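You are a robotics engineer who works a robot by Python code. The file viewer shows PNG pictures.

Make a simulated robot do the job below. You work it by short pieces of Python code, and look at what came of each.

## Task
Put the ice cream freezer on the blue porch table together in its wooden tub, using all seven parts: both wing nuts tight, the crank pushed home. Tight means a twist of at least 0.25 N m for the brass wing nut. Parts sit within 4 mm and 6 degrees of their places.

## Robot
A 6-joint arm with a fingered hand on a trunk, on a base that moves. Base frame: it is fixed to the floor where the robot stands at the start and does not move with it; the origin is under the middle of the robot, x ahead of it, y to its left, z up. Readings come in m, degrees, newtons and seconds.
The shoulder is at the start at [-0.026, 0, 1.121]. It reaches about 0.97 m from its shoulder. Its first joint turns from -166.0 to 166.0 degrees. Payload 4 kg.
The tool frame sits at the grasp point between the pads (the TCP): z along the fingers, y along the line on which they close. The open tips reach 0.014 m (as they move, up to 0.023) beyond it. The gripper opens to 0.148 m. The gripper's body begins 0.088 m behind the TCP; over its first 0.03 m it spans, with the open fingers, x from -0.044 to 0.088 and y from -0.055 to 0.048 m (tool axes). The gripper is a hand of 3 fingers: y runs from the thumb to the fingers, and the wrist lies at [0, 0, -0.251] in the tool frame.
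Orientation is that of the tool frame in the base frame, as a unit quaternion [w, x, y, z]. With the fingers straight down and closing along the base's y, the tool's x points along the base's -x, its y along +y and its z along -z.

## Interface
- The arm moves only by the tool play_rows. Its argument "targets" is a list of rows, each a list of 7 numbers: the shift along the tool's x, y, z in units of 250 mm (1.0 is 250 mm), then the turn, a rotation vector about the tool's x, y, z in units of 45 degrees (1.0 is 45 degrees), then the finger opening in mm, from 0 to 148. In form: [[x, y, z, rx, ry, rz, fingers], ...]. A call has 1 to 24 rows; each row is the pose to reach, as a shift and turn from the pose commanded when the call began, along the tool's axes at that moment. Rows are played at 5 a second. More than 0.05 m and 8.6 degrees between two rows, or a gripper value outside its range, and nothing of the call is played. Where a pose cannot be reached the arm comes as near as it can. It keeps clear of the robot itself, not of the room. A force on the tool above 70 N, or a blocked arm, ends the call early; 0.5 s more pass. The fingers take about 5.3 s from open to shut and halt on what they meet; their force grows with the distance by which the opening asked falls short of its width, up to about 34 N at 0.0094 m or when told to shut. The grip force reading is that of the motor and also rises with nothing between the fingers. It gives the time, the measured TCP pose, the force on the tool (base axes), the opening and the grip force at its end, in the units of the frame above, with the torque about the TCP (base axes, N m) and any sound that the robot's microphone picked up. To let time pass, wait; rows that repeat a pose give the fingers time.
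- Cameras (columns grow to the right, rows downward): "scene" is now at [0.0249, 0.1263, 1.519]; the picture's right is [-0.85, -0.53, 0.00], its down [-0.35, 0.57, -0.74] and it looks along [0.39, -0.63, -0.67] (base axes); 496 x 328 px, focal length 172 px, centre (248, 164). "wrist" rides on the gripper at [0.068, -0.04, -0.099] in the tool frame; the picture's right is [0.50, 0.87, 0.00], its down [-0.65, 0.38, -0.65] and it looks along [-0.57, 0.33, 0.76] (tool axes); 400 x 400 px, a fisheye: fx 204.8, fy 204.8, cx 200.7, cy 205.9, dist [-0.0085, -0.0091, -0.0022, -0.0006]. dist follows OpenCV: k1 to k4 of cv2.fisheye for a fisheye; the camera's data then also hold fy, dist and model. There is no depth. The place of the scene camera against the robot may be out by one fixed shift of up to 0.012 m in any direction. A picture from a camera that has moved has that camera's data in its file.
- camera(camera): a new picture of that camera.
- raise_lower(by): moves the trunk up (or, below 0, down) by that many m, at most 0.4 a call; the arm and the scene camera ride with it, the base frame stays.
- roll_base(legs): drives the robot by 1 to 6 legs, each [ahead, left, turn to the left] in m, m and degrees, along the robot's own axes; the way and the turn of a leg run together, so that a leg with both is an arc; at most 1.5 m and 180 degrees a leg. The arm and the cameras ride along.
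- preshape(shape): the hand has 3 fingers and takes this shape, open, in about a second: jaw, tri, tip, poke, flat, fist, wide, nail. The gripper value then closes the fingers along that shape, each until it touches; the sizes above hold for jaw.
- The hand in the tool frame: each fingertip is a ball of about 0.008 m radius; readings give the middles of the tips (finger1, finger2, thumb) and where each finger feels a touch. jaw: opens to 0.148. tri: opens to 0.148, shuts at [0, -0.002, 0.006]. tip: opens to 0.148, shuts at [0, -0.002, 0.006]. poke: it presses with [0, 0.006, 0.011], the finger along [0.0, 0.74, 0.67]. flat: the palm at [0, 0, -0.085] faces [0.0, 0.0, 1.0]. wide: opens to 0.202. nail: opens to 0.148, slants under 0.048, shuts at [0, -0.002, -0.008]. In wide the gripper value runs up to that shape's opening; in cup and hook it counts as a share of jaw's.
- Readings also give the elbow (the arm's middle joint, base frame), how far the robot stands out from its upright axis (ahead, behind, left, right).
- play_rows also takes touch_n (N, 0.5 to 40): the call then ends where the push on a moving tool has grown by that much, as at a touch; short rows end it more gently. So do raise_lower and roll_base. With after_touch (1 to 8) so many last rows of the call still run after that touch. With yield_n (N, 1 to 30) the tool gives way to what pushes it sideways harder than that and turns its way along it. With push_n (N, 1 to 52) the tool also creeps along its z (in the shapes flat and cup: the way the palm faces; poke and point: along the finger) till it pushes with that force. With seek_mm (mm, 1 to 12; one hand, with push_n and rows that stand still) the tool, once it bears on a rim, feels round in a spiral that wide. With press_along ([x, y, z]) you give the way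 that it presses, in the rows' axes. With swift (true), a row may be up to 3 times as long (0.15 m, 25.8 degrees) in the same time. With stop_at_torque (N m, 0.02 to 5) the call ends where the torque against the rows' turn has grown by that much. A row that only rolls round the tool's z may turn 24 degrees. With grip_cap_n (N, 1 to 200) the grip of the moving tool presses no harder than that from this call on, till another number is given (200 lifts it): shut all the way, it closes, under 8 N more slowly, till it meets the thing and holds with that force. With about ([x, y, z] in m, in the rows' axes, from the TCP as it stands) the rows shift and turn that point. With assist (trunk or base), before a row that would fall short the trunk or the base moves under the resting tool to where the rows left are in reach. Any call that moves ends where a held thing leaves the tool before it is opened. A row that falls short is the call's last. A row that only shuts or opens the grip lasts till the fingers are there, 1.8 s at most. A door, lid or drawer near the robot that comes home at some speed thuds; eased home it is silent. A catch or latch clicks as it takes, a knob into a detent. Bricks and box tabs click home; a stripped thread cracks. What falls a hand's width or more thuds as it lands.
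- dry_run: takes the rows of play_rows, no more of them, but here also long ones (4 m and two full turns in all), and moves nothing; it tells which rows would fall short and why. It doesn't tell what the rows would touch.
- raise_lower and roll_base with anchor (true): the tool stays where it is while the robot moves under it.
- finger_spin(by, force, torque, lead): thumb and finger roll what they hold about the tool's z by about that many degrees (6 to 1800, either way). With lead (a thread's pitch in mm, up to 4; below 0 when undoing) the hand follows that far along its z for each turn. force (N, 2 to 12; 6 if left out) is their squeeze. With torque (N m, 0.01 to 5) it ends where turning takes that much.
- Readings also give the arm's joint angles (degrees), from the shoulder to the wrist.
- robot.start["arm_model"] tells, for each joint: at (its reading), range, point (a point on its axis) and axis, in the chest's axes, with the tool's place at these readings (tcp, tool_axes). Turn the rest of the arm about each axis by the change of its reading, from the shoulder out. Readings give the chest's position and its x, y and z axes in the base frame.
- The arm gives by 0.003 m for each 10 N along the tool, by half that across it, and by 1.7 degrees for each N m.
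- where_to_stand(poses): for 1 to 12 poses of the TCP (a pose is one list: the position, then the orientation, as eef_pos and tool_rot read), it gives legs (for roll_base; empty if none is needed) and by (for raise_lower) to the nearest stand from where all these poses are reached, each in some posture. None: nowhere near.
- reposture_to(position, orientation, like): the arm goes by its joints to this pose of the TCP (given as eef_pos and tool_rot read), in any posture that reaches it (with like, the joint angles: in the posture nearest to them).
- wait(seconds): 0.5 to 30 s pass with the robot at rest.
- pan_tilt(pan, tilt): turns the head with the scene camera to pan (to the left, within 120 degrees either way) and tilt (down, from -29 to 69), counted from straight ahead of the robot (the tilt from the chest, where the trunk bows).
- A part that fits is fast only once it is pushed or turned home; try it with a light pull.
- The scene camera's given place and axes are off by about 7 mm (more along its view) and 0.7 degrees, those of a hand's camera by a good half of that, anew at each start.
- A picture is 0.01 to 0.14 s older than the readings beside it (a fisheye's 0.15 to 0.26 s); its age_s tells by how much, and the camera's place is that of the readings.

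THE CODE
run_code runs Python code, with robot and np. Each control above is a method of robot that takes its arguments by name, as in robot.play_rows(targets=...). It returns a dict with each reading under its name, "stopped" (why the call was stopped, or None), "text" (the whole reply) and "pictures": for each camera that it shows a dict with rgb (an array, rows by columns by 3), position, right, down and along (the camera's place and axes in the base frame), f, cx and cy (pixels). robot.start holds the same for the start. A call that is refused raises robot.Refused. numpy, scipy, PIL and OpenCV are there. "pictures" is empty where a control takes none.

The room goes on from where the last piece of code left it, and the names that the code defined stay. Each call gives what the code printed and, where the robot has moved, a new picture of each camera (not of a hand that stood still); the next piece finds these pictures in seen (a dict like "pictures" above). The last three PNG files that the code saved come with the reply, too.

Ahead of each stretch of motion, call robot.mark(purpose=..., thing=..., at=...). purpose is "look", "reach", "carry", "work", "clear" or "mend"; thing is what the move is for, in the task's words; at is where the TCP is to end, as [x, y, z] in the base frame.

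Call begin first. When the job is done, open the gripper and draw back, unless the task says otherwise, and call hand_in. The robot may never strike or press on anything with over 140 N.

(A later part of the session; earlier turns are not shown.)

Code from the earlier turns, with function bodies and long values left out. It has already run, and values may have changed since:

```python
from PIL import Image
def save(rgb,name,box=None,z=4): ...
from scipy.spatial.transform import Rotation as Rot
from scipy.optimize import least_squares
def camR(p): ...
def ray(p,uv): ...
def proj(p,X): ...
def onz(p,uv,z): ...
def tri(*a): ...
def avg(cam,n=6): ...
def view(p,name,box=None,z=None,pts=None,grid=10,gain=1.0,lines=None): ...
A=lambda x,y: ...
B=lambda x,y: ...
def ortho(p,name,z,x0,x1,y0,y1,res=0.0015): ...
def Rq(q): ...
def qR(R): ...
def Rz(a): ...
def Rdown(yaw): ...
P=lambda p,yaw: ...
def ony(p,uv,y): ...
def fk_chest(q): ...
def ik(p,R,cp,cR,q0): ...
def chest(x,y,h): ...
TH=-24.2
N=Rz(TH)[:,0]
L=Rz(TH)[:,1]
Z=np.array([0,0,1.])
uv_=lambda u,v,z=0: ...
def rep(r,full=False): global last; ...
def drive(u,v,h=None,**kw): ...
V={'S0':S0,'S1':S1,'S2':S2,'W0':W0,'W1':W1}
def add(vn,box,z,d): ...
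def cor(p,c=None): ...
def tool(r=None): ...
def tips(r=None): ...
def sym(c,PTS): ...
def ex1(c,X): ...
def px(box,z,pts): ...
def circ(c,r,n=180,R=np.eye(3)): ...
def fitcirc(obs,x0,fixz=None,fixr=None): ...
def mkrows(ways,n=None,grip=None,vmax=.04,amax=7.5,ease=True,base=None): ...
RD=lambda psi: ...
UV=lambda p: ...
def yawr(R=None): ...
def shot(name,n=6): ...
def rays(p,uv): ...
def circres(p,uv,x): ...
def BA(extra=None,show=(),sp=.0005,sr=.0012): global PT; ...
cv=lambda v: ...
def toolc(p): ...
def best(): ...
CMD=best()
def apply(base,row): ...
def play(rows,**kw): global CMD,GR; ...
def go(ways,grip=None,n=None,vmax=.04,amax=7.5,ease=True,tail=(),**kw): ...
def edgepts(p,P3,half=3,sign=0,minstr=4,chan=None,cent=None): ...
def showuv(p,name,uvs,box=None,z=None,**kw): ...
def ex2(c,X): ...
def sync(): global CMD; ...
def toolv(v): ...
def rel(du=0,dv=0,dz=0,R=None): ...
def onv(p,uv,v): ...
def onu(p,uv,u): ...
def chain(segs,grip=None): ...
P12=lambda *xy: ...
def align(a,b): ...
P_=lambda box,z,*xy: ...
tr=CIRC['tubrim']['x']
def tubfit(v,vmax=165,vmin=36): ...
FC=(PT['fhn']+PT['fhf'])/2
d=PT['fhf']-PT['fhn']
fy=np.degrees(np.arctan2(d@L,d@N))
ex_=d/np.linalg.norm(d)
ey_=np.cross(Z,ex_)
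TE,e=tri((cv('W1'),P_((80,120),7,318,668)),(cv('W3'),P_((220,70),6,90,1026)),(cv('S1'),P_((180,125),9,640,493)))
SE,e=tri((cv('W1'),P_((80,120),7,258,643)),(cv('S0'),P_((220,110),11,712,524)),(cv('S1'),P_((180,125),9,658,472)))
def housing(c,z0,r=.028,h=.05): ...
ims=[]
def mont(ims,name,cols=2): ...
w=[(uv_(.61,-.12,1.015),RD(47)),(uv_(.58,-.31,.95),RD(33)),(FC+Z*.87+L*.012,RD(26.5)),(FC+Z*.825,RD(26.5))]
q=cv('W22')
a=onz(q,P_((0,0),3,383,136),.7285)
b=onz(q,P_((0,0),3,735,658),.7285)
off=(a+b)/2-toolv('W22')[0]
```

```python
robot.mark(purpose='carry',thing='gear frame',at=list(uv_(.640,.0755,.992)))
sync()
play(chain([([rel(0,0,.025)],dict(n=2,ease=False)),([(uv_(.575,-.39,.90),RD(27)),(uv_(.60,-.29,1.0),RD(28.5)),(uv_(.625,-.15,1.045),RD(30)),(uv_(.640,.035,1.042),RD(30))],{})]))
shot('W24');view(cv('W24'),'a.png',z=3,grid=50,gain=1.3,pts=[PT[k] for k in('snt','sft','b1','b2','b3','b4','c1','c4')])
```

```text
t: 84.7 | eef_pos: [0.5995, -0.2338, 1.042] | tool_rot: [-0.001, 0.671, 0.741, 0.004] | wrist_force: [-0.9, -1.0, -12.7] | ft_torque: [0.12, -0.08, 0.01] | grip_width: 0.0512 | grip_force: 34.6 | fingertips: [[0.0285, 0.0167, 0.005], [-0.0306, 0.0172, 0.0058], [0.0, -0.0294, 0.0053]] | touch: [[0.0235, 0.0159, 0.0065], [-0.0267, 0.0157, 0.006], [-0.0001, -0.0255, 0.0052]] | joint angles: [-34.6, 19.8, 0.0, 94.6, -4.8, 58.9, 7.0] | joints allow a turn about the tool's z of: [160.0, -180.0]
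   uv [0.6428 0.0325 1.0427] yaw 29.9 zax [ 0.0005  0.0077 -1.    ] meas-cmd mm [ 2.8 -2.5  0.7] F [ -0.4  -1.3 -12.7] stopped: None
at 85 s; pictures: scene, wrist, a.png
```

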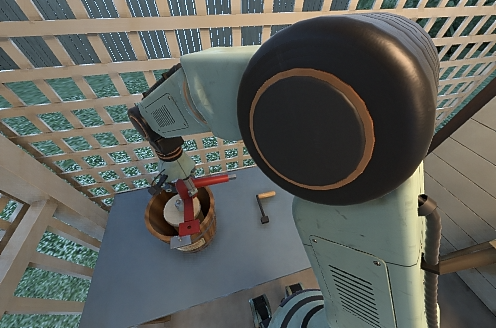

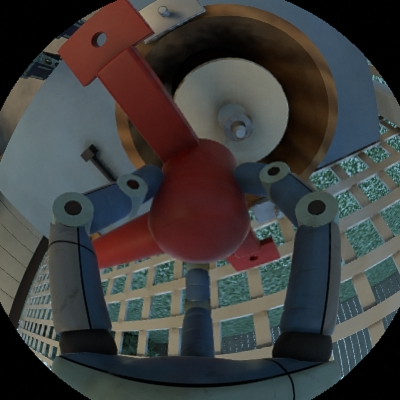

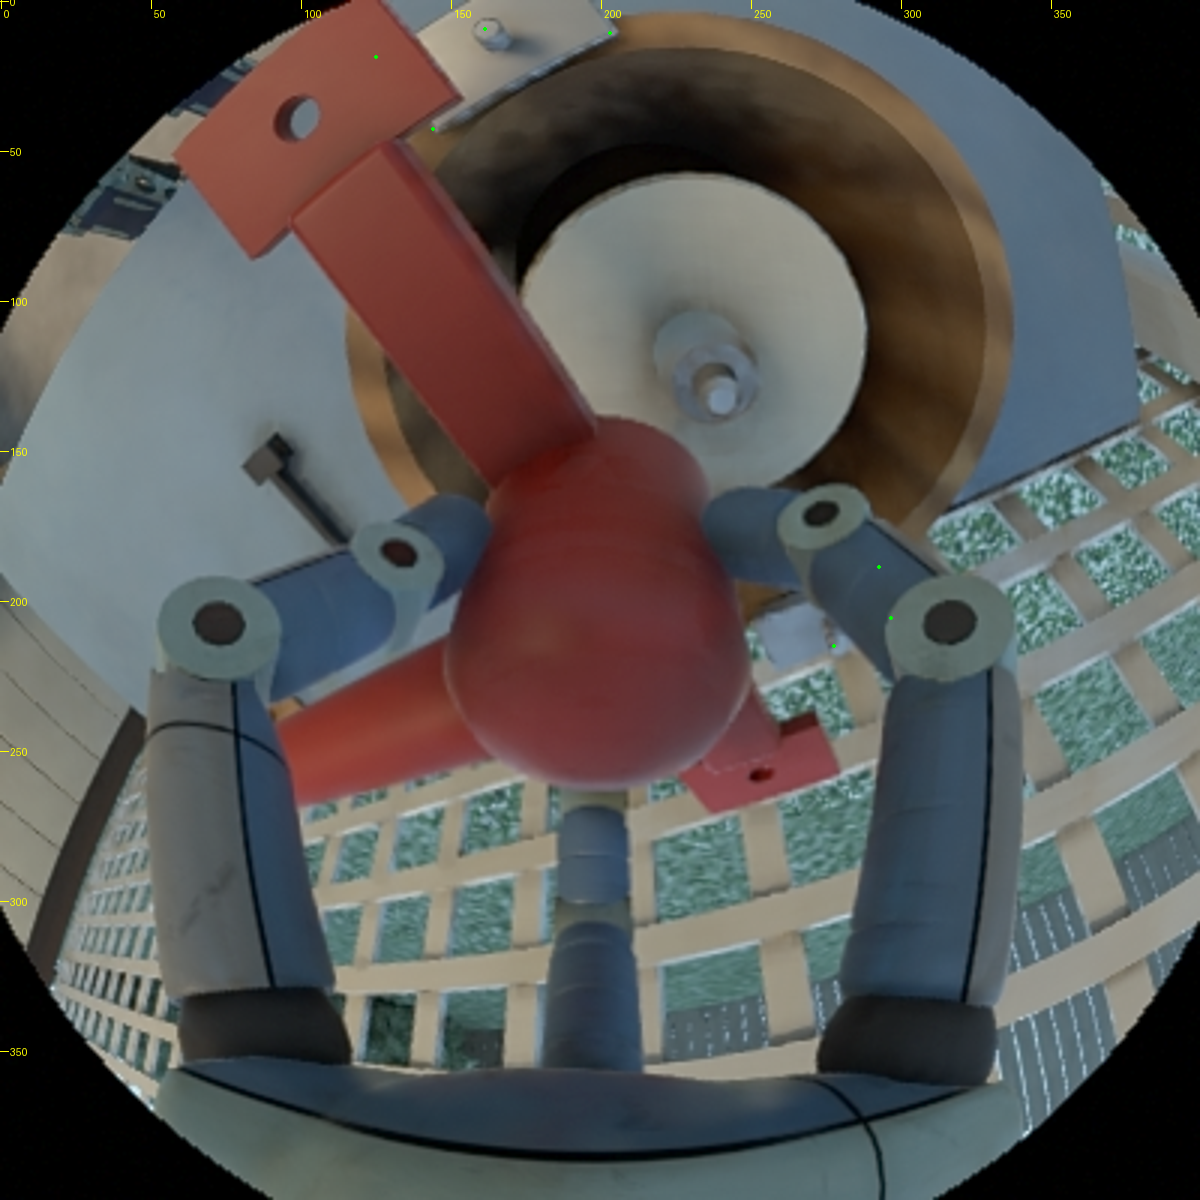

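```python
def crop(p,box,z,**kw):
    view(p,'/tmp/t.png',box,z,**kw);return Image.open('/tmp/t.png').copy()
mont([crop(V[v],(50,0,210,100),7,gain=1.4) for v in('W23','W24')],'a.png',1)
mont([crop(V[v],(215,190,295,280),8,gain=1.5) for v in('W23','W24')],'b.png',2)
mont([crop(V[v],(85,125,265,280),4,gain=1.5) for v in('W23','W24')],'c.png',1)
```

```text
at 85 s; pictures: b.png, t.png, c.png
```

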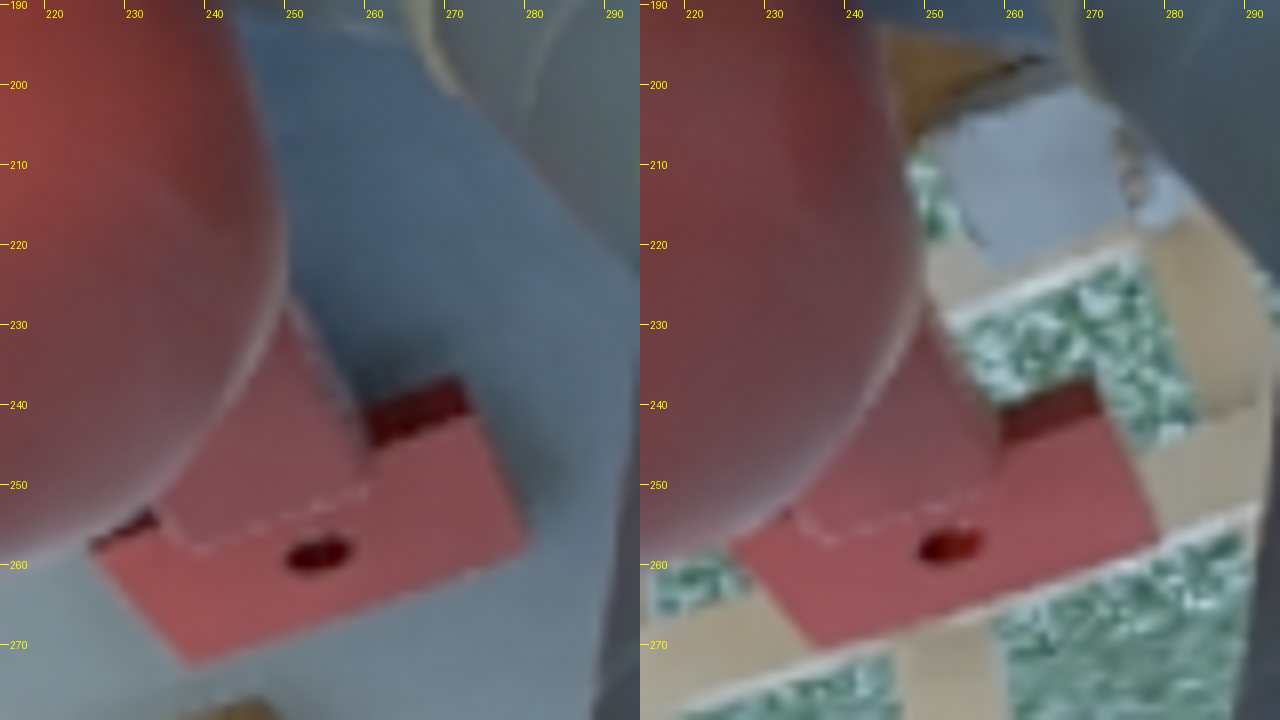

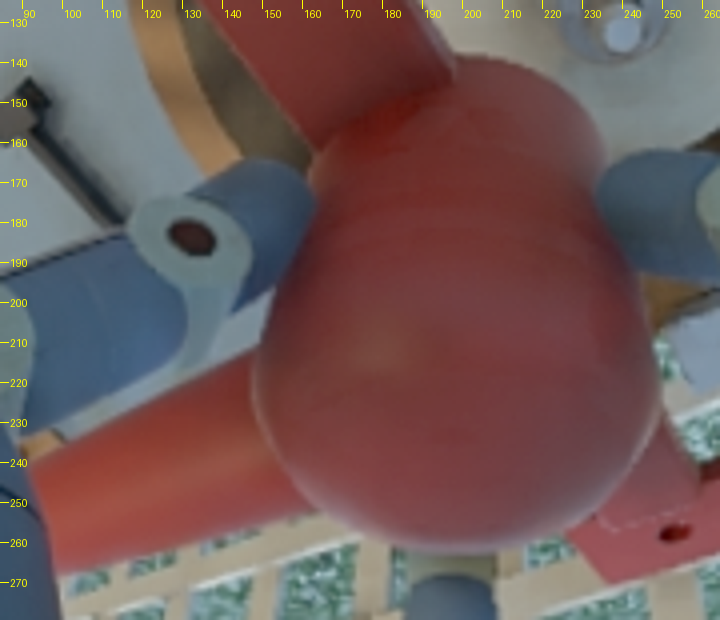

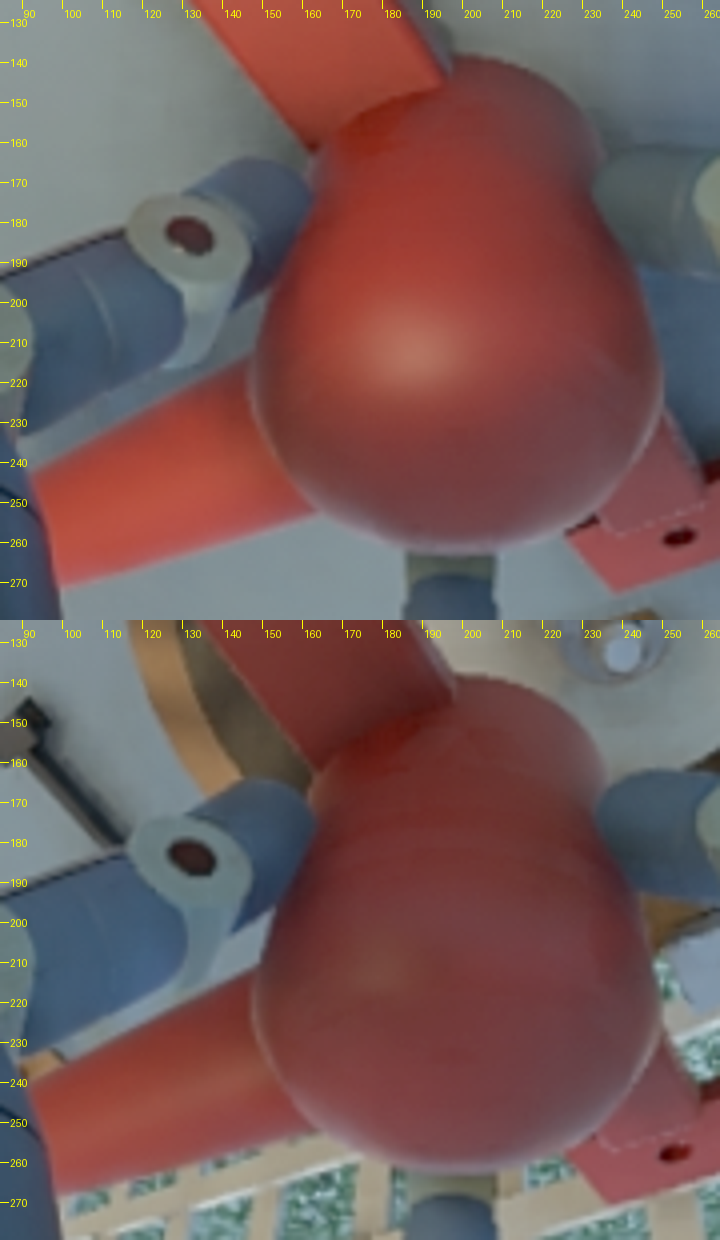

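View /workdir/runs/start0/a.png

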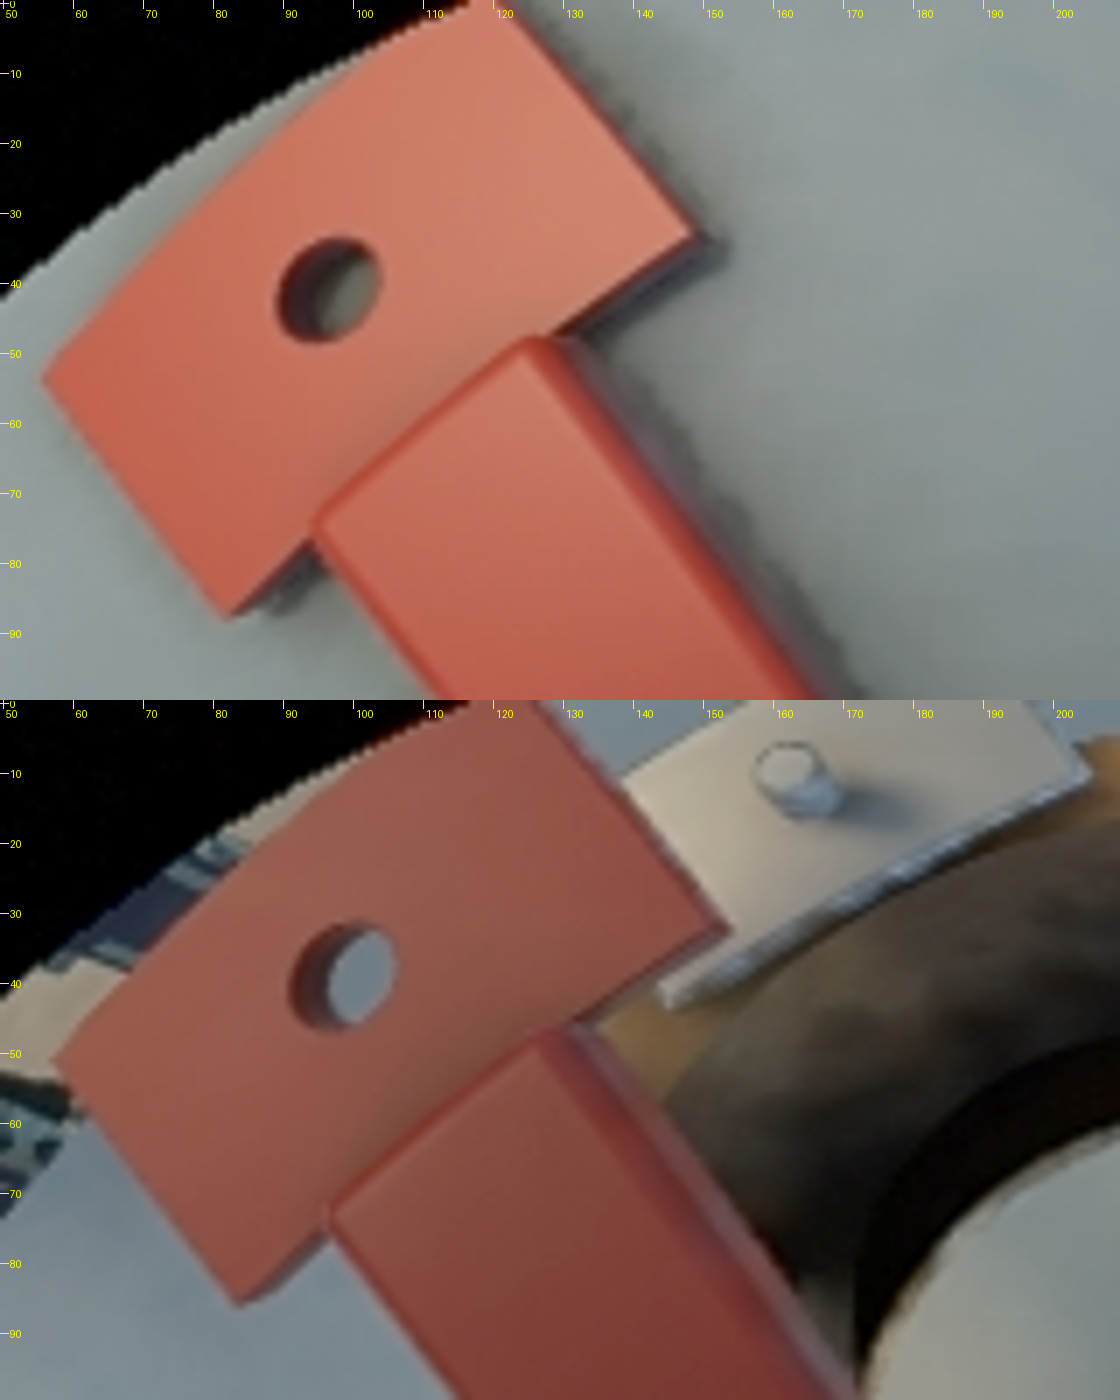

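```python
q3,q4=cv('W23'),cv('W24')
A3=px((50,0),7,[(329,290),(41,378),(228,620),(697,235),(527,352)])+px((215,190),8,[(319,554),(533,548),(192,671),(473,410),(90,553)])+px((85,125),4,[(446,84)])
A4=px((50,0),7,[(343,277),(54,358),(241,608),(716,226),(541,347)])+px((215,190),8,[(311,547),(523,541),(180,654),(464,410),(87,545)])+px((85,125),4,[(451,82)])
zs=[.7285]*4+[.735]+[.7285]*5+[.735]
X3=np.array([onz(q3,a,z) for a,z in zip(A3,zs)]);print('hole spacing',np.linalg.norm(X3[0]-X3[5]))
o=(X3[0]+X3[5])/2;o[2]=.72;e1=(X3[5]-X3[0]);e1/=np.linalg.norm(e1);RF0=np.array([e1,np.cross(Z,e1),Z]).T;FM=(X3-o)@RF0;print(FM)
p3,R3=toolv('W23');p4,R4=toolv('W24');Rg=R4@R3.T@RF0;og=p4+R4@R3.T@(o-p3)
dome=np.array([0,0,.046]);tube=np.array([0,-.1,.05])
def f(x):
    R=Rot.from_rotvec(x[3:]).as_matrix()@Rg;oo=og+x[:3]
    r=(proj(q4,oo+FM@R.T)-np.array(A4));r[[0,5]]*=2
    d=proj(q4,oo+R@dome)-proj(q3,o+RF0@dome)-np.array([.4,.1]);t=proj(q4,oo+R@tube)-proj(q3,o+RF0@tube)
    return np.r_[r.ravel(),d*2,(t@np.array([.36,.93])+2.4)*2]
r=least_squares(f,np.zeros(6),x_scale=.01);RF=Rot.from_rotvec(r.x[3:]).as_matrix()@Rg;oF=og+r.x[:3]
print('rms',np.sqrt(np.mean(r.fun**2)),'slip',UV(r.x[:3]),np.degrees(UV(r.x[3:])))
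print('frame',UV(oF),np.degrees(Rot.from_matrix(Rz(TH).T@RF).as_rotvec()),'tcp',UV(p4))
for i in (0,5):print('hole',UV(oF+RF@FM[i]))
sn=onz(q4,P_((50,0),7,788,66),.9688);sf=onz(q4,P_((215,190),8,503,218),.9688);dt=onz(q4,P_((85,125),4,622,35),.981);print(UV(sn),UV(sf),UV(dt),np.linalg.norm(sn-sf))
print('base of studs',UV(onz(q4,P_((50,0),7,813,92),.9517)),'c2,c3',UV(onz(q4,P_((215,190),8,287,143),.9517)),UV(onz(q4,P_((215,190),8,356,269),.9517)),'b1,b2',UV(onz(q4,P_((50,0),7,1082,68),.9517)),UV(onz(q4,P_((50,0),7,660,293),.9517)))
e_=edgepts(q4,circ(tr[:3],tr[3],90),half=4,sign=1,minstr=2);e_=e_[((e_[:,0]>205)&(e_[:,1]<170))|((e_[:,0]<145)&(e_[:,1]>118)&(e_[:,1]<160))]
x,e=fitcirc([(q4,e_)],tr,fixr=tr[3]);print('tub',UV(x[:3]),e)
```

```text
hole spacing 0.24366291552502123
[[-0.1218  0.      0.0085]
 [-0.1403 -0.0278  0.0085]
 [-0.103  -0.0275  0.0085]
 [-0.103   0.0278  0.0085]
 [-0.1016  0.0121  0.015 ]
 [ 0.1218 -0.      0.0085]
 [ 0.1403  0.0279  0.0085]
 [ 0.1422 -0.0277  0.0085]
 [ 0.1021  0.0283  0.0085]
 [ 0.1033 -0.0272  0.0085]
 [-0.0266  0.0135  0.015 ]]
rms 0.30828279438098716 slip [ 0.0001  0.0007 -0.0006] [ 1.0428  0.6048 -0.6941]
frame [0.6455 0.034  1.0027] [ 1.6547  0.4154 -0.6875] tcp [0.6429 0.0326 1.0433]
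hole [0.5238 0.0353 1.0121]
hole [0.7674 0.0323 1.0103]
[0.5187 0.0759 0.9688] [0.7643 0.074  0.9688] [0.6409 0.0747 0.981 ] 0.24568409074713812
base of studs [0.5184 0.0763 0.9517] c2,c3 [0.748  0.0471 0.9517] [0.7813 0.0474 0.9517] b1,b2 [0.5326 0.1045 0.9517] [0.5316 0.0465 0.9517]
tub [0.6409 0.076  0.9464] 0.15
at 85 s; pictures: none, as the robot has not moved
```

```python
def place(oC,RC,oT,RT,pt):
    dR=RT@RC.T; return (CMD[0]+(oT+dR@(pt-oC))-pt,dR@CMD[1])
FIN=(R4.T@(oF-p4),R4.T@RF)
go([place(oF,RF,uv_(.6407,.0757,.993),Rz(TH-.05),p4),place(oF,RF,uv_(.6407,.0757,.975),Rz(TH-.05),p4)],vmax=.012)
shot('W25');q=cv('W25');p,R=toolv('W25');oF=p+R@FIN[0];RF=R@FIN[1]
print('frame',UV(oF),np.degrees(Rot.from_matrix(Rz(TH).T@RF).as_rotvec()))
def tubfit2(q):
    e_=edgepts(q,circ(tr[:3],tr[3],120),half=4,sign=1,minstr=2);e_=e_[((e_[:,0]>185)&(e_[:,1]<170))|((e_[:,0]<120)&(e_[:,1]>118)&(e_[:,1]<180))]
    x,e=fitcirc([(q,e_)],tr,fixr=tr[3]);return UV(x[:3]),e
print('tub',tubfit2(q))
pts=np.r_[oF+FM@RF.T,[uv_(.519,.0757,.9688),uv_(.7625,.0755,.9688)]]
view(q,'a.png',z=3,grid=50,gain=1.4,pts=pts);view(q,'b.png',(50,0,210,100),7,gain=1.5,pts=pts);view(q,'c.png',(215,200,305,290),10,gain=1.5,pts=pts)
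```

```text
t: 86.7 | eef_pos: [0.6122, -0.1908, 1.0159] | tool_rot: [0.005, 0.666, 0.746, -0.011] | wrist_force: [-1.0, -0.8, -12.4] | ft_torque: [0.15, -0.05, -0.01] | grip_width: 0.0512 | grip_force: 33.7 | fingertips: [[0.0286, 0.0172, 0.0045], [-0.0302, 0.018, 0.0051], [0.0, -0.0294, 0.0053]] | touch: [[0.0242, 0.0155, 0.0059], [-0.0255, 0.0166, 0.0059], [0.0, -0.0266, 0.0057]] | joint angles: [-39.4, 25.4, 0.0, 90.7, -7.1, 58.6, 12.4] | joints allow a turn about the tool's z of: [160.0, -180.0]
   uv [0.6375 0.0761 1.0161] yaw 30.7 zax [ 0.0034 -0.0231 -0.9997] meas-cmd mm [ 2.6 -1.7  1.8] F [ -0.6  -1.1 -12.4] stopped: None
frame [0.641  0.0757 0.9757] [-0.0393  0.2219  0.0479]
tub (array([0.6415, 0.075 , 0.9454]), 0.15)
at 87 s; pictures: scene, wrist, a.png, b.png, c.png
```

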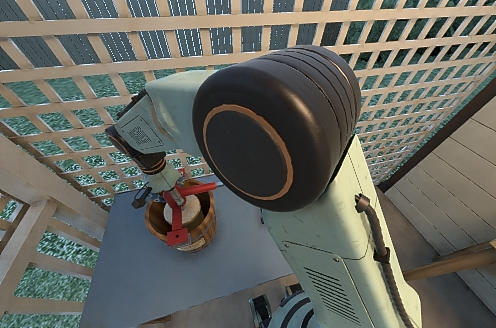

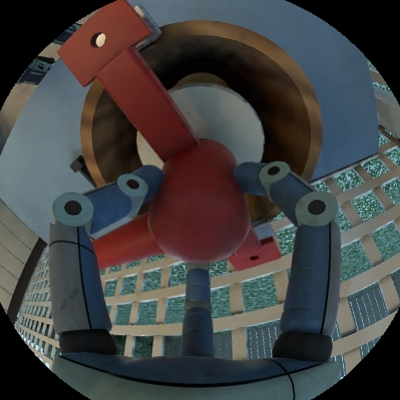

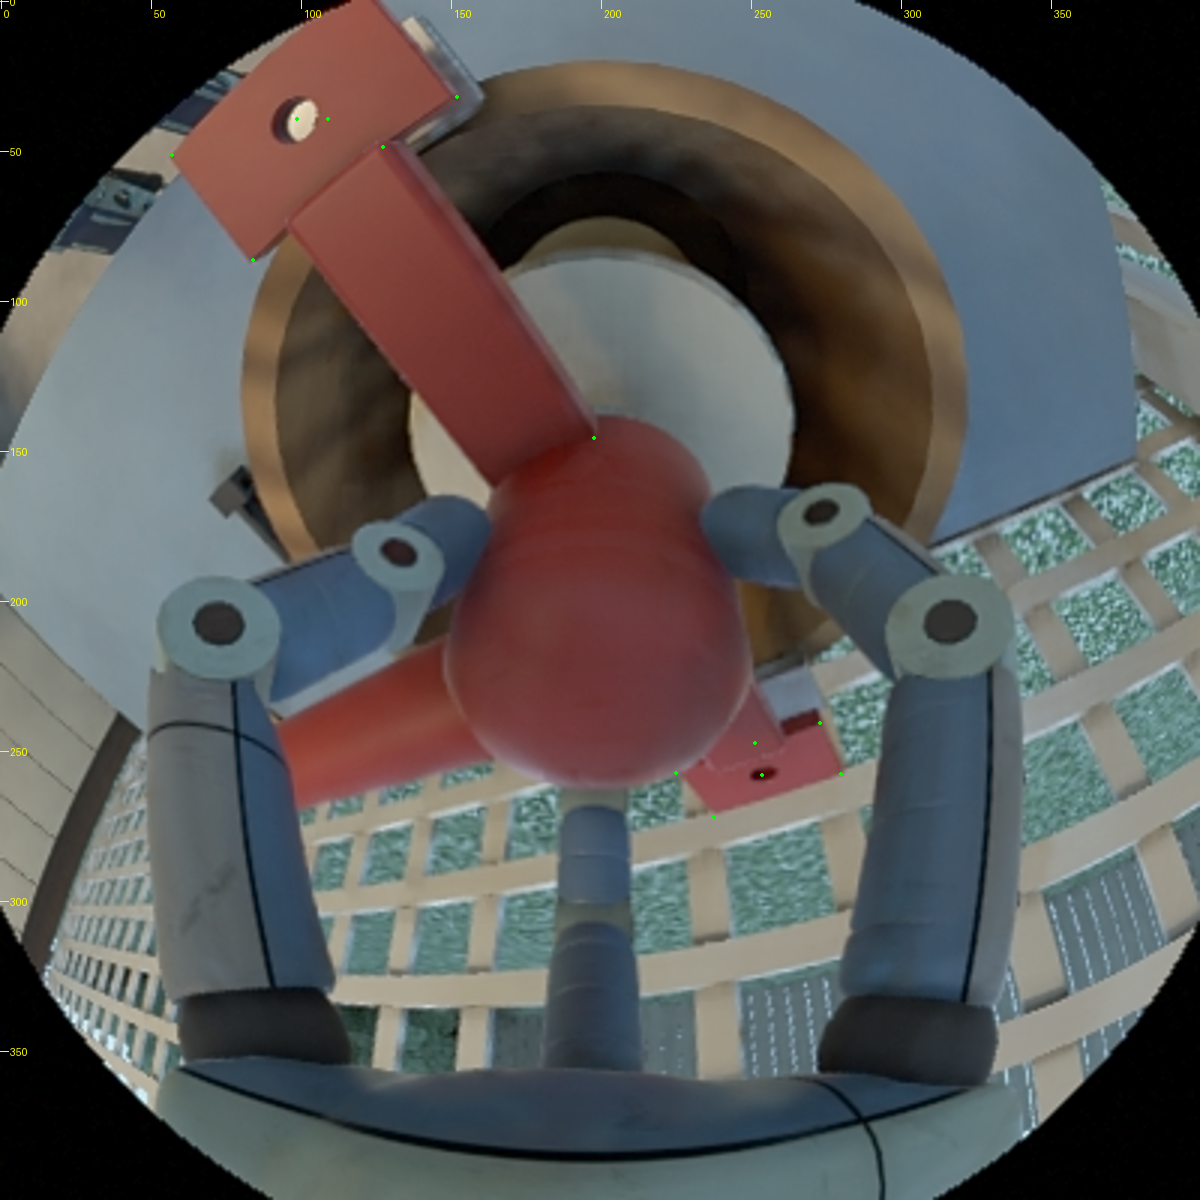

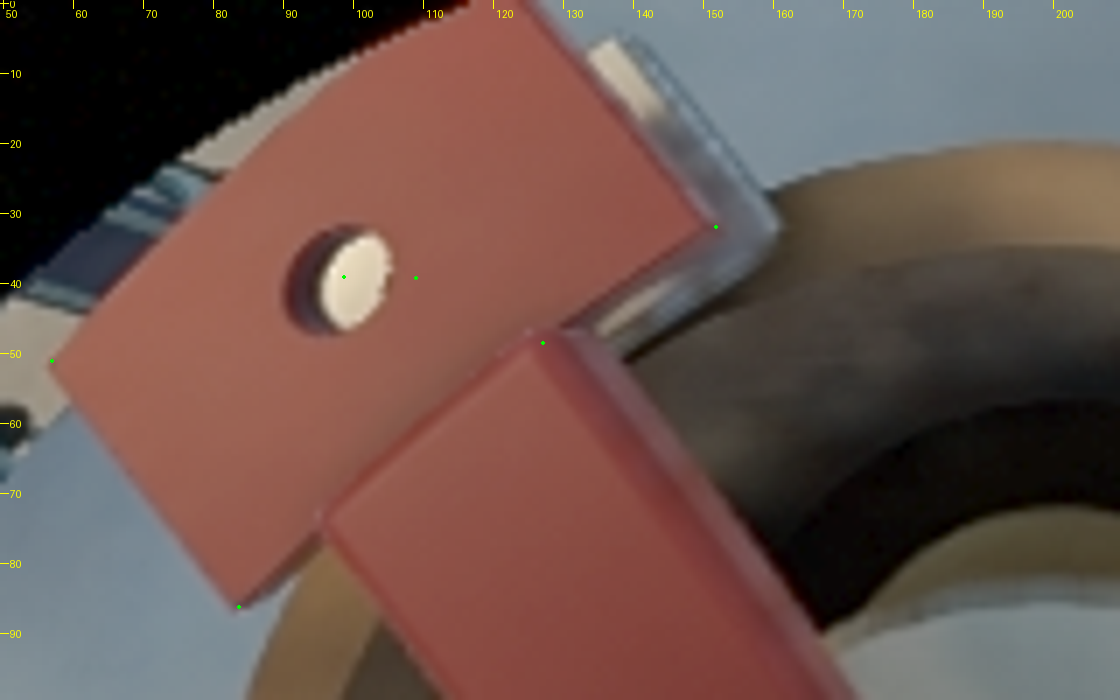

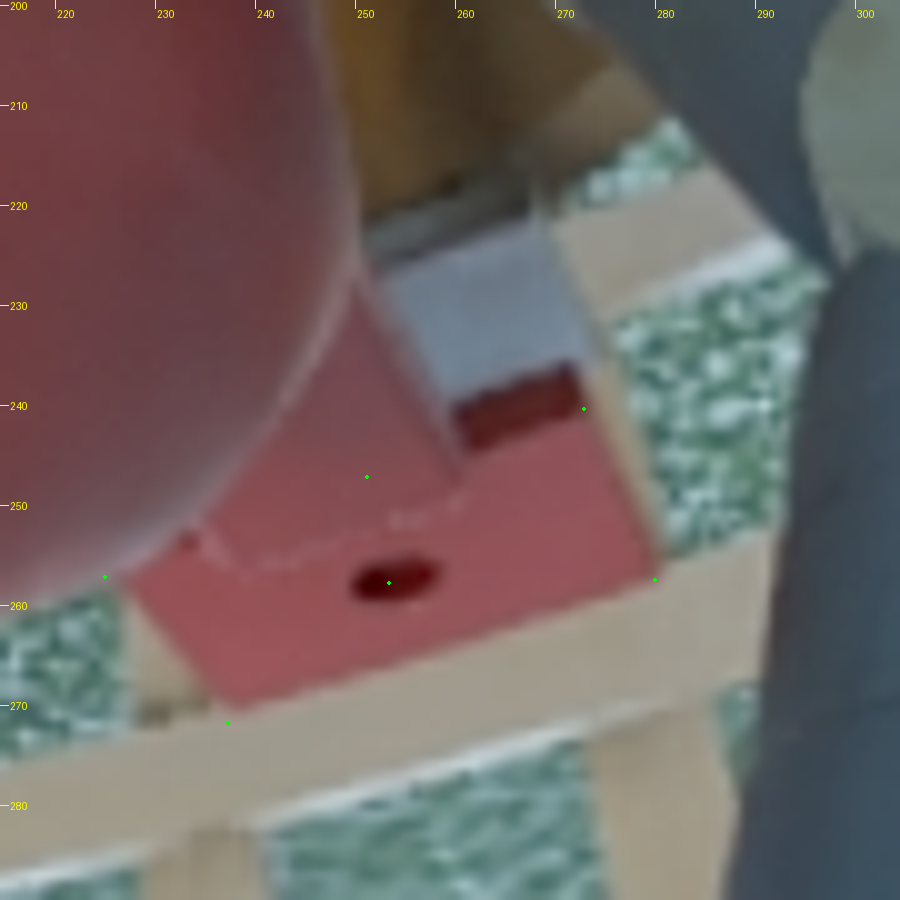

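```python
print('b4',UV(onz(q,P_((50,0),7,612,38),.9517)),'b1',UV(onz(q,P_((50,0),7,765,228),.9517)),'c1',UV(onz(q,P_((215,200),10,540,222),.9517)))
print('holes',UV(onz(q,P_((50,0),7,338,280),(oF+RF@FM[0])[2])),UV(onz(q,P_((215,200),10,395,580),(oF+RF@FM[5])[2])))
print({k:UV(PT[k]) for k in('b4','b1','c1','snt','sft')})
```

```text
b4 [0.502  0.1028 0.9517] b1 [0.5335 0.1031 0.9517] c1 [0.7498 0.1045 0.9517]
holes [0.5191 0.075  0.9846] [0.7628 0.0766 0.9837]
{'b4': array([0.5002, 0.1041, 0.951 ]), 'b1': array([0.5334, 0.1029, 0.9519]), 'c1': array([0.746 , 0.1048, 0.9532]), 'snt': array([0.5182, 0.0752, 0.9682]), 'sft': array([0.7617, 0.0752, 0.9682])}
at 87 s; pictures: none, as the robot has not moved
```

```python
go([rel(.0002,-.001,-.003),rel(.0002,-.001,-.030)],n=14,ease=False,touch_n=8)
def frameshot(n):
    global q,p,R,oF,RF
    shot(n);q=cv(n);p,R=toolv(n);oF=p+R@FIN[0];RF=R@FIN[1]
    print('frame',UV(oF),np.degrees(Rot.from_matrix(Rz(TH).T@RF).as_rotvec()),'tub',tubfit2(q))
    pts=np.r_[oF+FM@RF.T]
    view(q,'b.png',(50,0,210,100),7,gain=1.5,pts=pts);view(q,'c.png',(215,200,305,290),10,gain=1.5,pts=pts)
frameshot('W26')
```

```text
t: 90.1 | eef_pos: [0.6126, -0.1902, 0.9922] | tool_rot: [0.006, 0.667, 0.745, -0.01] | wrist_force: [-0.1, 0.1, -9.9] | ft_torque: [0.09, -0.05, -0.05] | grip_width: 0.0509 | grip_force: 34.0 | fingertips: [[0.0286, 0.0172, 0.0045], [-0.0302, 0.018, 0.0051], [0.0, -0.0294, 0.0053]] | touch: [[0.0239, 0.0159, 0.0049], [-0.0258, 0.0163, 0.0065], [0.0002, -0.0261, 0.0053]] | joint angles: [-39.2, 27.2, 0.0, 92.0, -7.5, 55.5, 12.7] | joints allow a turn about the tool's z of: [160.0, -180.0] | stopped in row 14: the force on the tool changed by as much as was asked; the commanded pose now lies on the row's line, as far along as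 the tool got
   uv [0.6378 0.0763 0.9922] yaw 30.6 zax [ 0.005  -0.023  -0.9997] meas-cmd mm [0. 0. 0.] F [-0.1  0.1 -9.9] stopped: stopped in row 14: the force on the tool changed by as much as was asked; the commanded pose now lies on the row's line, as far along as the tool got
frame [0.6417 0.0752 0.9516] [-0.0959  0.1882 -0.0373] tub (array([0.641 , 0.0755, 0.9459]), 0.15)
at 90 s; pictures: scene, wrist, b.png, c.png
```

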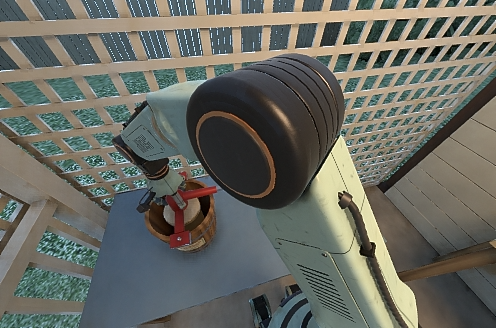

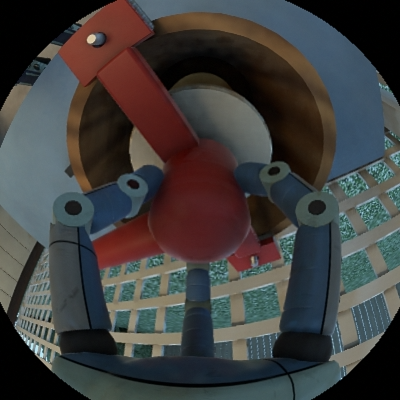

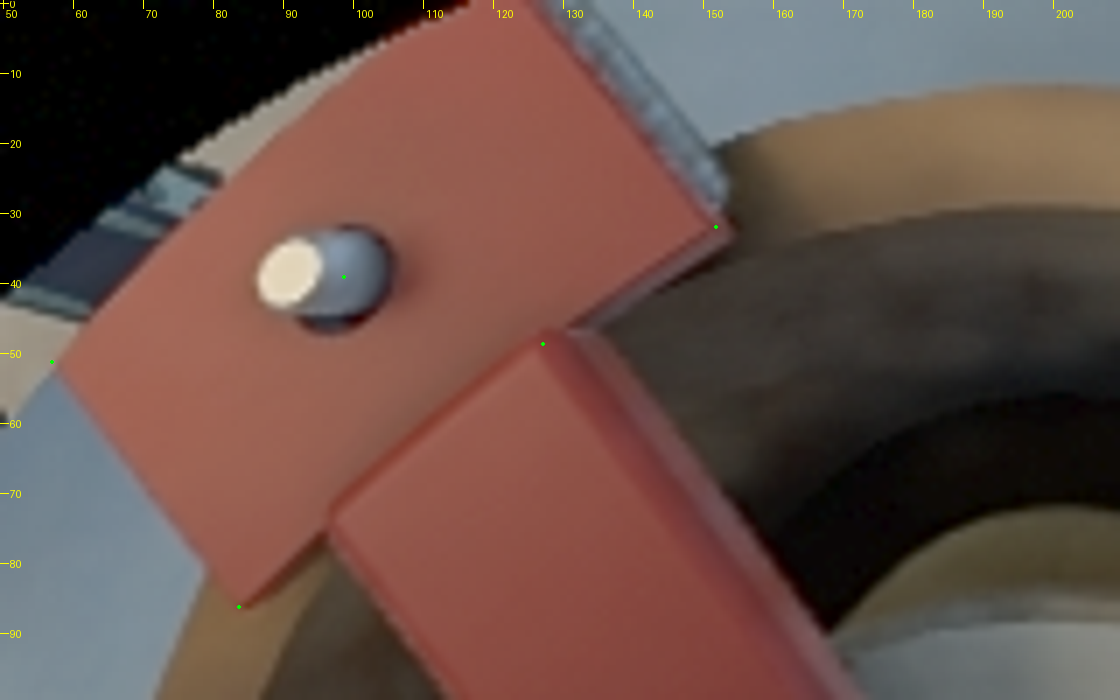

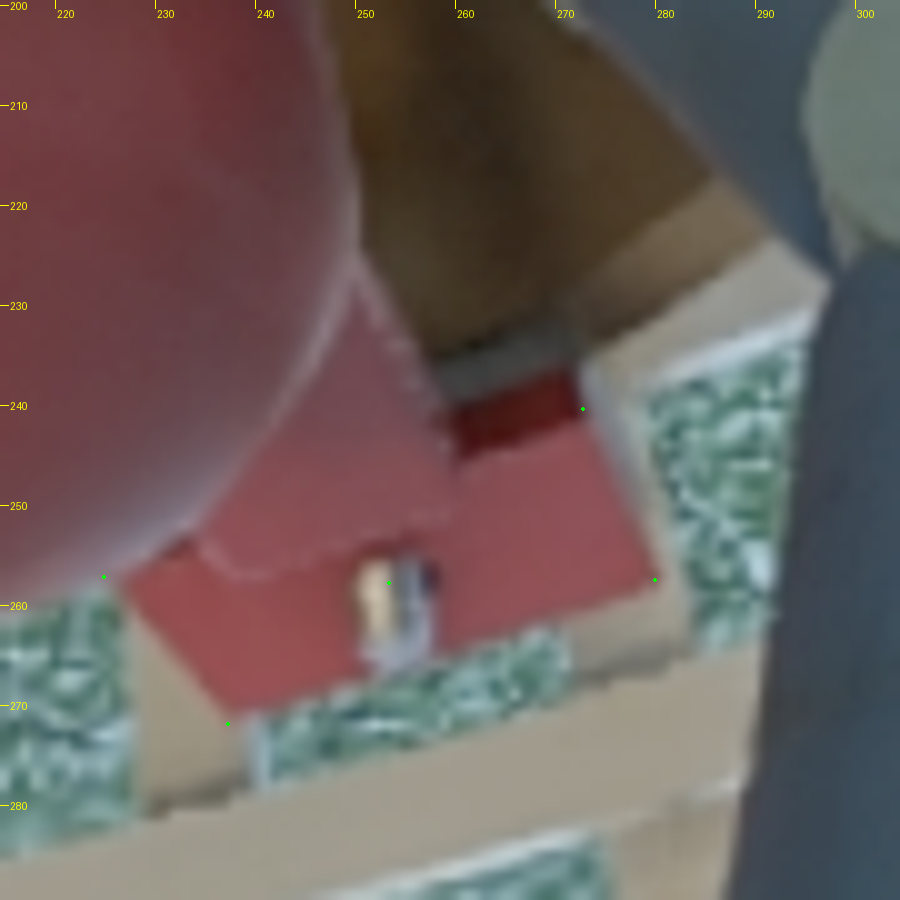

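```python
q=cv('W10')
for n,a,b in[('n1',(875,470),(845,725)),('n2',(170,256),(478,220))]:
    a=onz(q,P_((180,70),11,*a),.744);b=onz(q,P_((180,70),11,*b),.744);d=UV(b-a);print(n,UV((a+b)/2),np.linalg.norm(d),np.degrees(np.arctan2(d[1],d[0])))
    if n=='n1':w1=np.degrees(np.arctan2(d[1],d[0]))
    else:w2=np.degrees(np.arctan2(d[1],d[0]))
go([rel(0,0,-.003)],n=2,tail=(76,))
robot.mark(purpose='clear',thing='gear frame',at=list(uv_(.64,.075,1.055)))
go([rel(0,0,.063)],vmax=.03)
shot('W27')
robot.mark(purpose='reach',thing='wing nut',at=list(uv_(.812,-.503,.742)))
sync()
go([(uv_(.70,-.13,1.05),RD(50)),(uv_(.77,-.38,.95),RD(75+w1)),(uv_(.8115,-.495,.84),RD(90+w1)),(uv_(.8115,-.503,.785),RD(90+w1))],grip=44)
shot('W28');view(cv('W28'),'a.png',(140,110,260,230),z=9,gain=1.3,pts=[PT['n1']]);view(V['W27'],'b.png',z=3,grid=50,gain=1.3);view(V['W7'],'c.png',(370,245,400,285),z=20)
```

```text
n1 [ 0.811  -0.5023  0.744 ] 0.03782911106788972 0.14517368706161185
n2 [ 0.7638 -0.5759  0.744 ] 0.03876132076314669 97.87872206647539
t: 91.7 | eef_pos: [0.611, -0.1919, 0.989] | tool_rot: [0.006, 0.666, 0.746, -0.011] | wrist_force: [0.0, 0.4, -0.4] | ft_torque: [0.01, 0.0, -0.01] | grip_width: 0.0758 | grip_force: 0.1 | fingertips: [[0.0395, 0.0223, 0.0055], [-0.0399, 0.0238, 0.0055], [-0.0001, -0.0459, 0.0066]] | joint angles: [-39.2, 27.3, 0.0, 92.5, -7.7, 55.0, 12.9] | joints allow a turn about the tool's z of: [160.0, -180.0]
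   uv [0.6365 0.0753 0.989 ] yaw 30.7 zax [ 0.0051 -0.0249 -0.9997] meas-cmd mm [-1.3 -1.  -0.2] F [-0.2  0.4 -0.4] stopped: None
t: 93.0 | eef_pos: [0.612, -0.1924, 1.0528] | tool_rot: [0.006, 0.666, 0.746, -0.011] | wrist_force: [-0.2, 0.4, -1.0] | ft_torque: [-0.03, -0.01, 0.0] | grip_width: 0.0758 | grip_force: 0.1 | fingertips: [[0.0395, 0.0223, 0.0055], [-0.0399, 0.0238, 0.0055], [-0.0001, -0.0459, 0.0066]] | joint angles: [-39.8, 23.3, 0.0, 88.0, -7.1, 63.5, 12.2] | joints allow a turn about the tool's z of: [160.0, -180.0]
   uv [0.6374 0.0747 1.0524] yaw 30.7 zax [ 0.0058 -0.0254 -0.9997] meas-cmd mm [-0.4 -1.6  0.1] F [-0.3  0.3 -1. ] stopped: None
t: 97.4 | eef_pos: [0.5325, -0.7896, 0.7849] | tool_rot: [0.002, 0.211, 0.978, 0.002] | wrist_force: [-0.6, -0.1, -0.3] | ft_torque: [0.02, 0.01, -0.02] | grip_width: 0.0438 | grip_force: 0.0 | fingertips: [[0.0243, 0.0152, 0.0055], [-0.0267, 0.015, 0.0059], [0.0002, -0.0302, 0.0066]] | joint angles: [22.7, 60.6, 0.0, 61.7, 4.2, 50.5, -115.0] | joints allow a turn about the tool's z of: [280.0, -50.0]
   uv [ 0.8098 -0.5023  0.7849] yaw 89.9 zax [ 0.0018  0.0041 -1.    ] meas-cmd mm [-1.7  0.7 -0.1] F [-0.5 -0.3 -0.3] stopped: None
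at 97 s; pictures: scene, wrist, a.png, b.png, c.png
```

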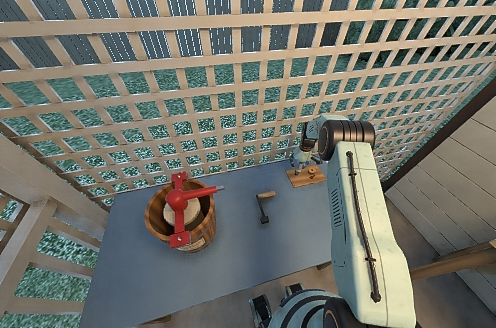

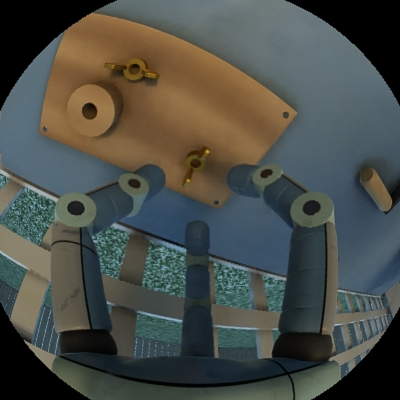

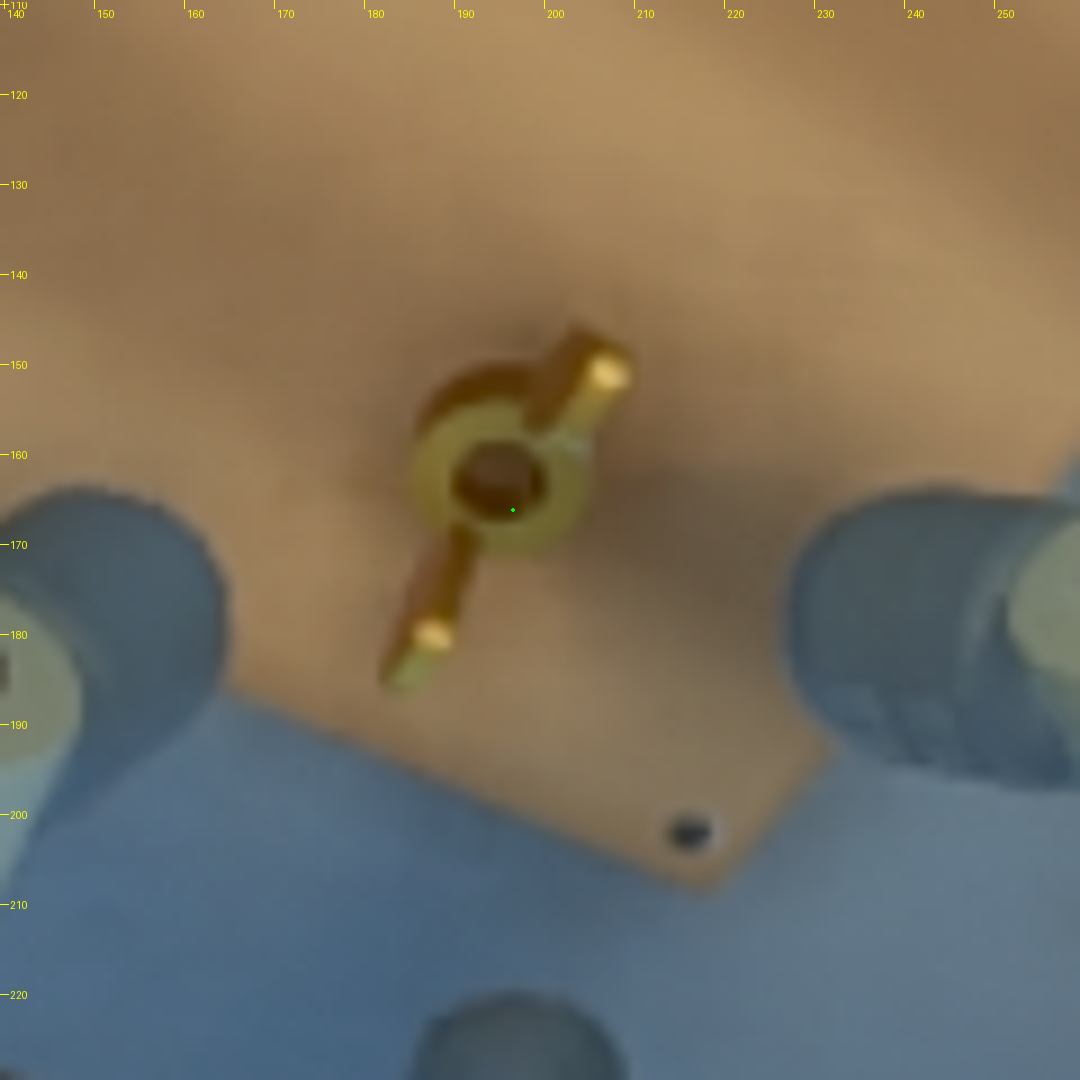

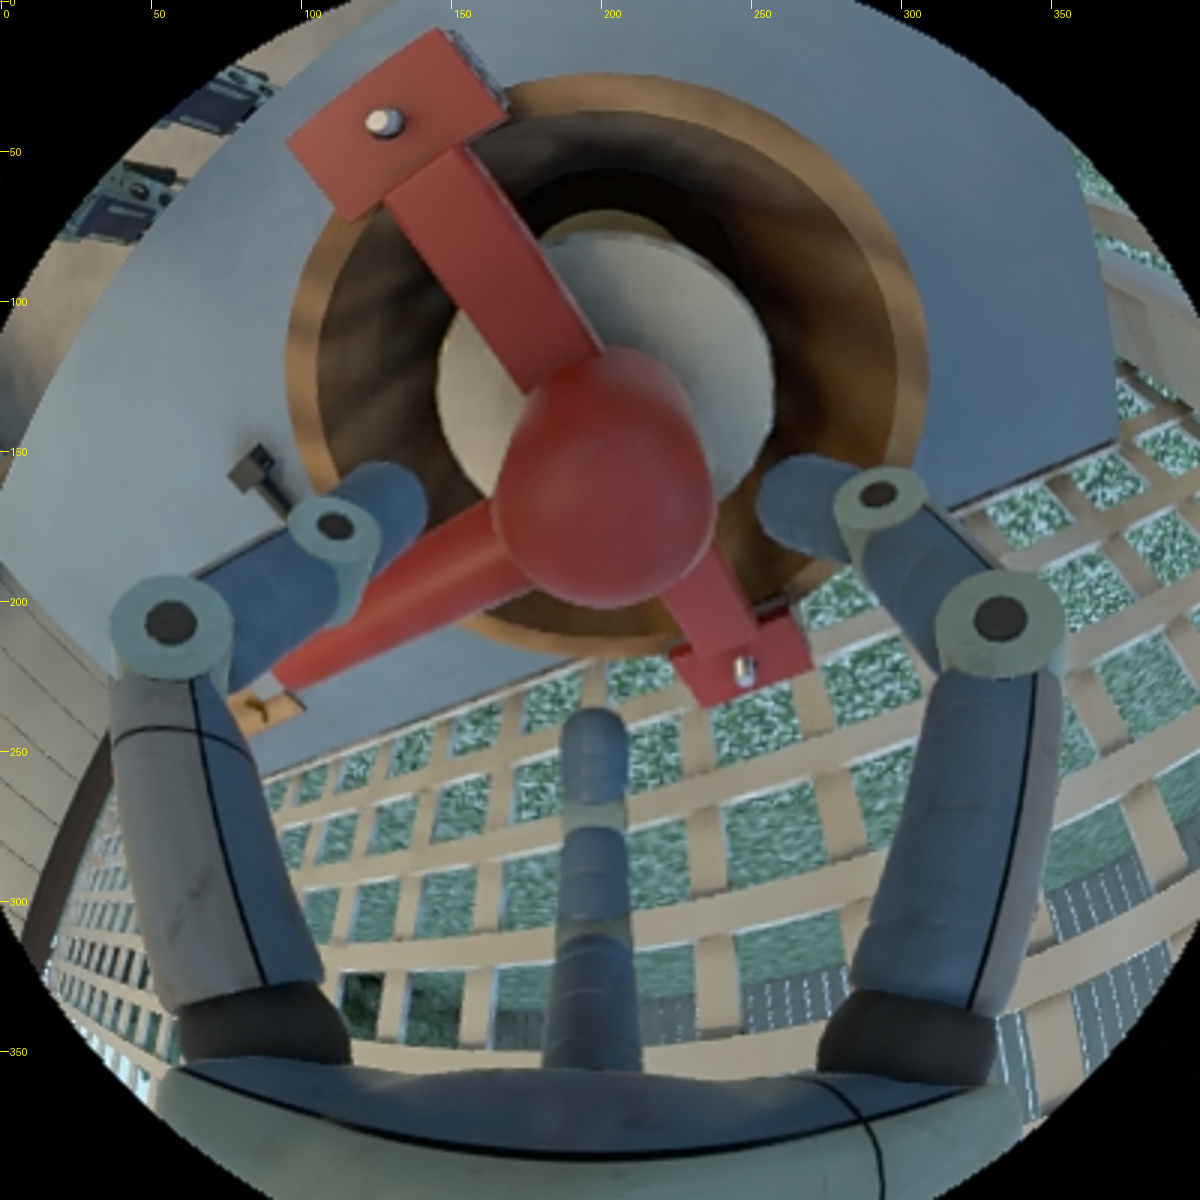

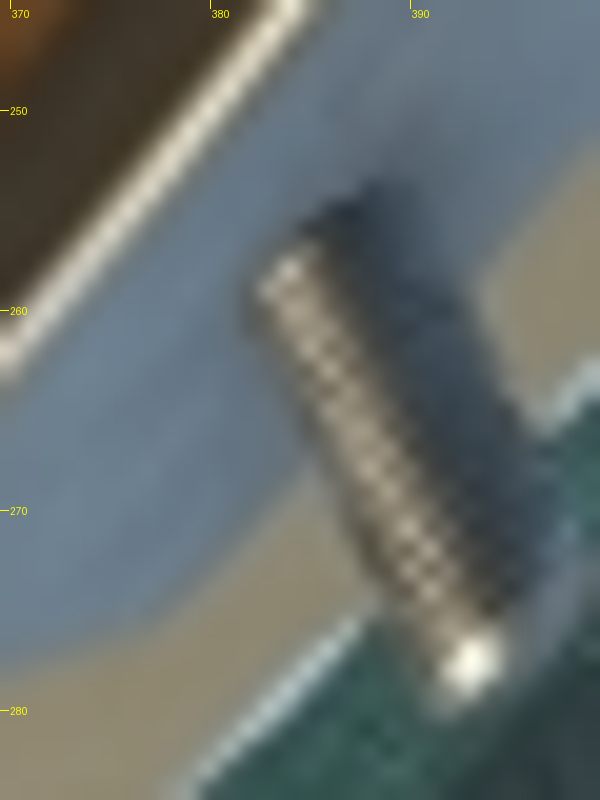

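```python
q=cv('W28')
view(q,'a.png',(30,0,310,220),z=4,gain=1.3)
ims=[]
for v,k in [('W8','n1'),('W14','n1'),('W22','n1'),('W23','n1'),('W28','n2'),('W3','n2')]:
    c=proj(cv(v),PT[k]);h=12 if v!='W28' else 30;ims.append(crop(cv(v),(c[0]-h,c[1]-h,c[0]+h,c[1]+h),int(200/h),gain=1.3))
mont(ims,'b.png',3)
X,e=tri((q,P_((140,110),9,499,480)),(cv('W10'),P_((180,70),11,845,584)),(cv('W9'),P_((120,40),7,856,484)));print(UV(X),e)
for z in (.733,.735): print(UV(onz(q,P_((140,110),9,499,480),z)))
print(UV(toolv('W28')[0]))
```

```text
[ 0.8138 -0.5011  0.7276] [0.0016, 0.001, 0.0007]
[ 0.8109 -0.5042  0.733 ]
[ 0.8099 -0.5047  0.735 ]
[ 0.8103 -0.5027  0.7849]
at 97 s; pictures: a.png, t.png, b.png
```

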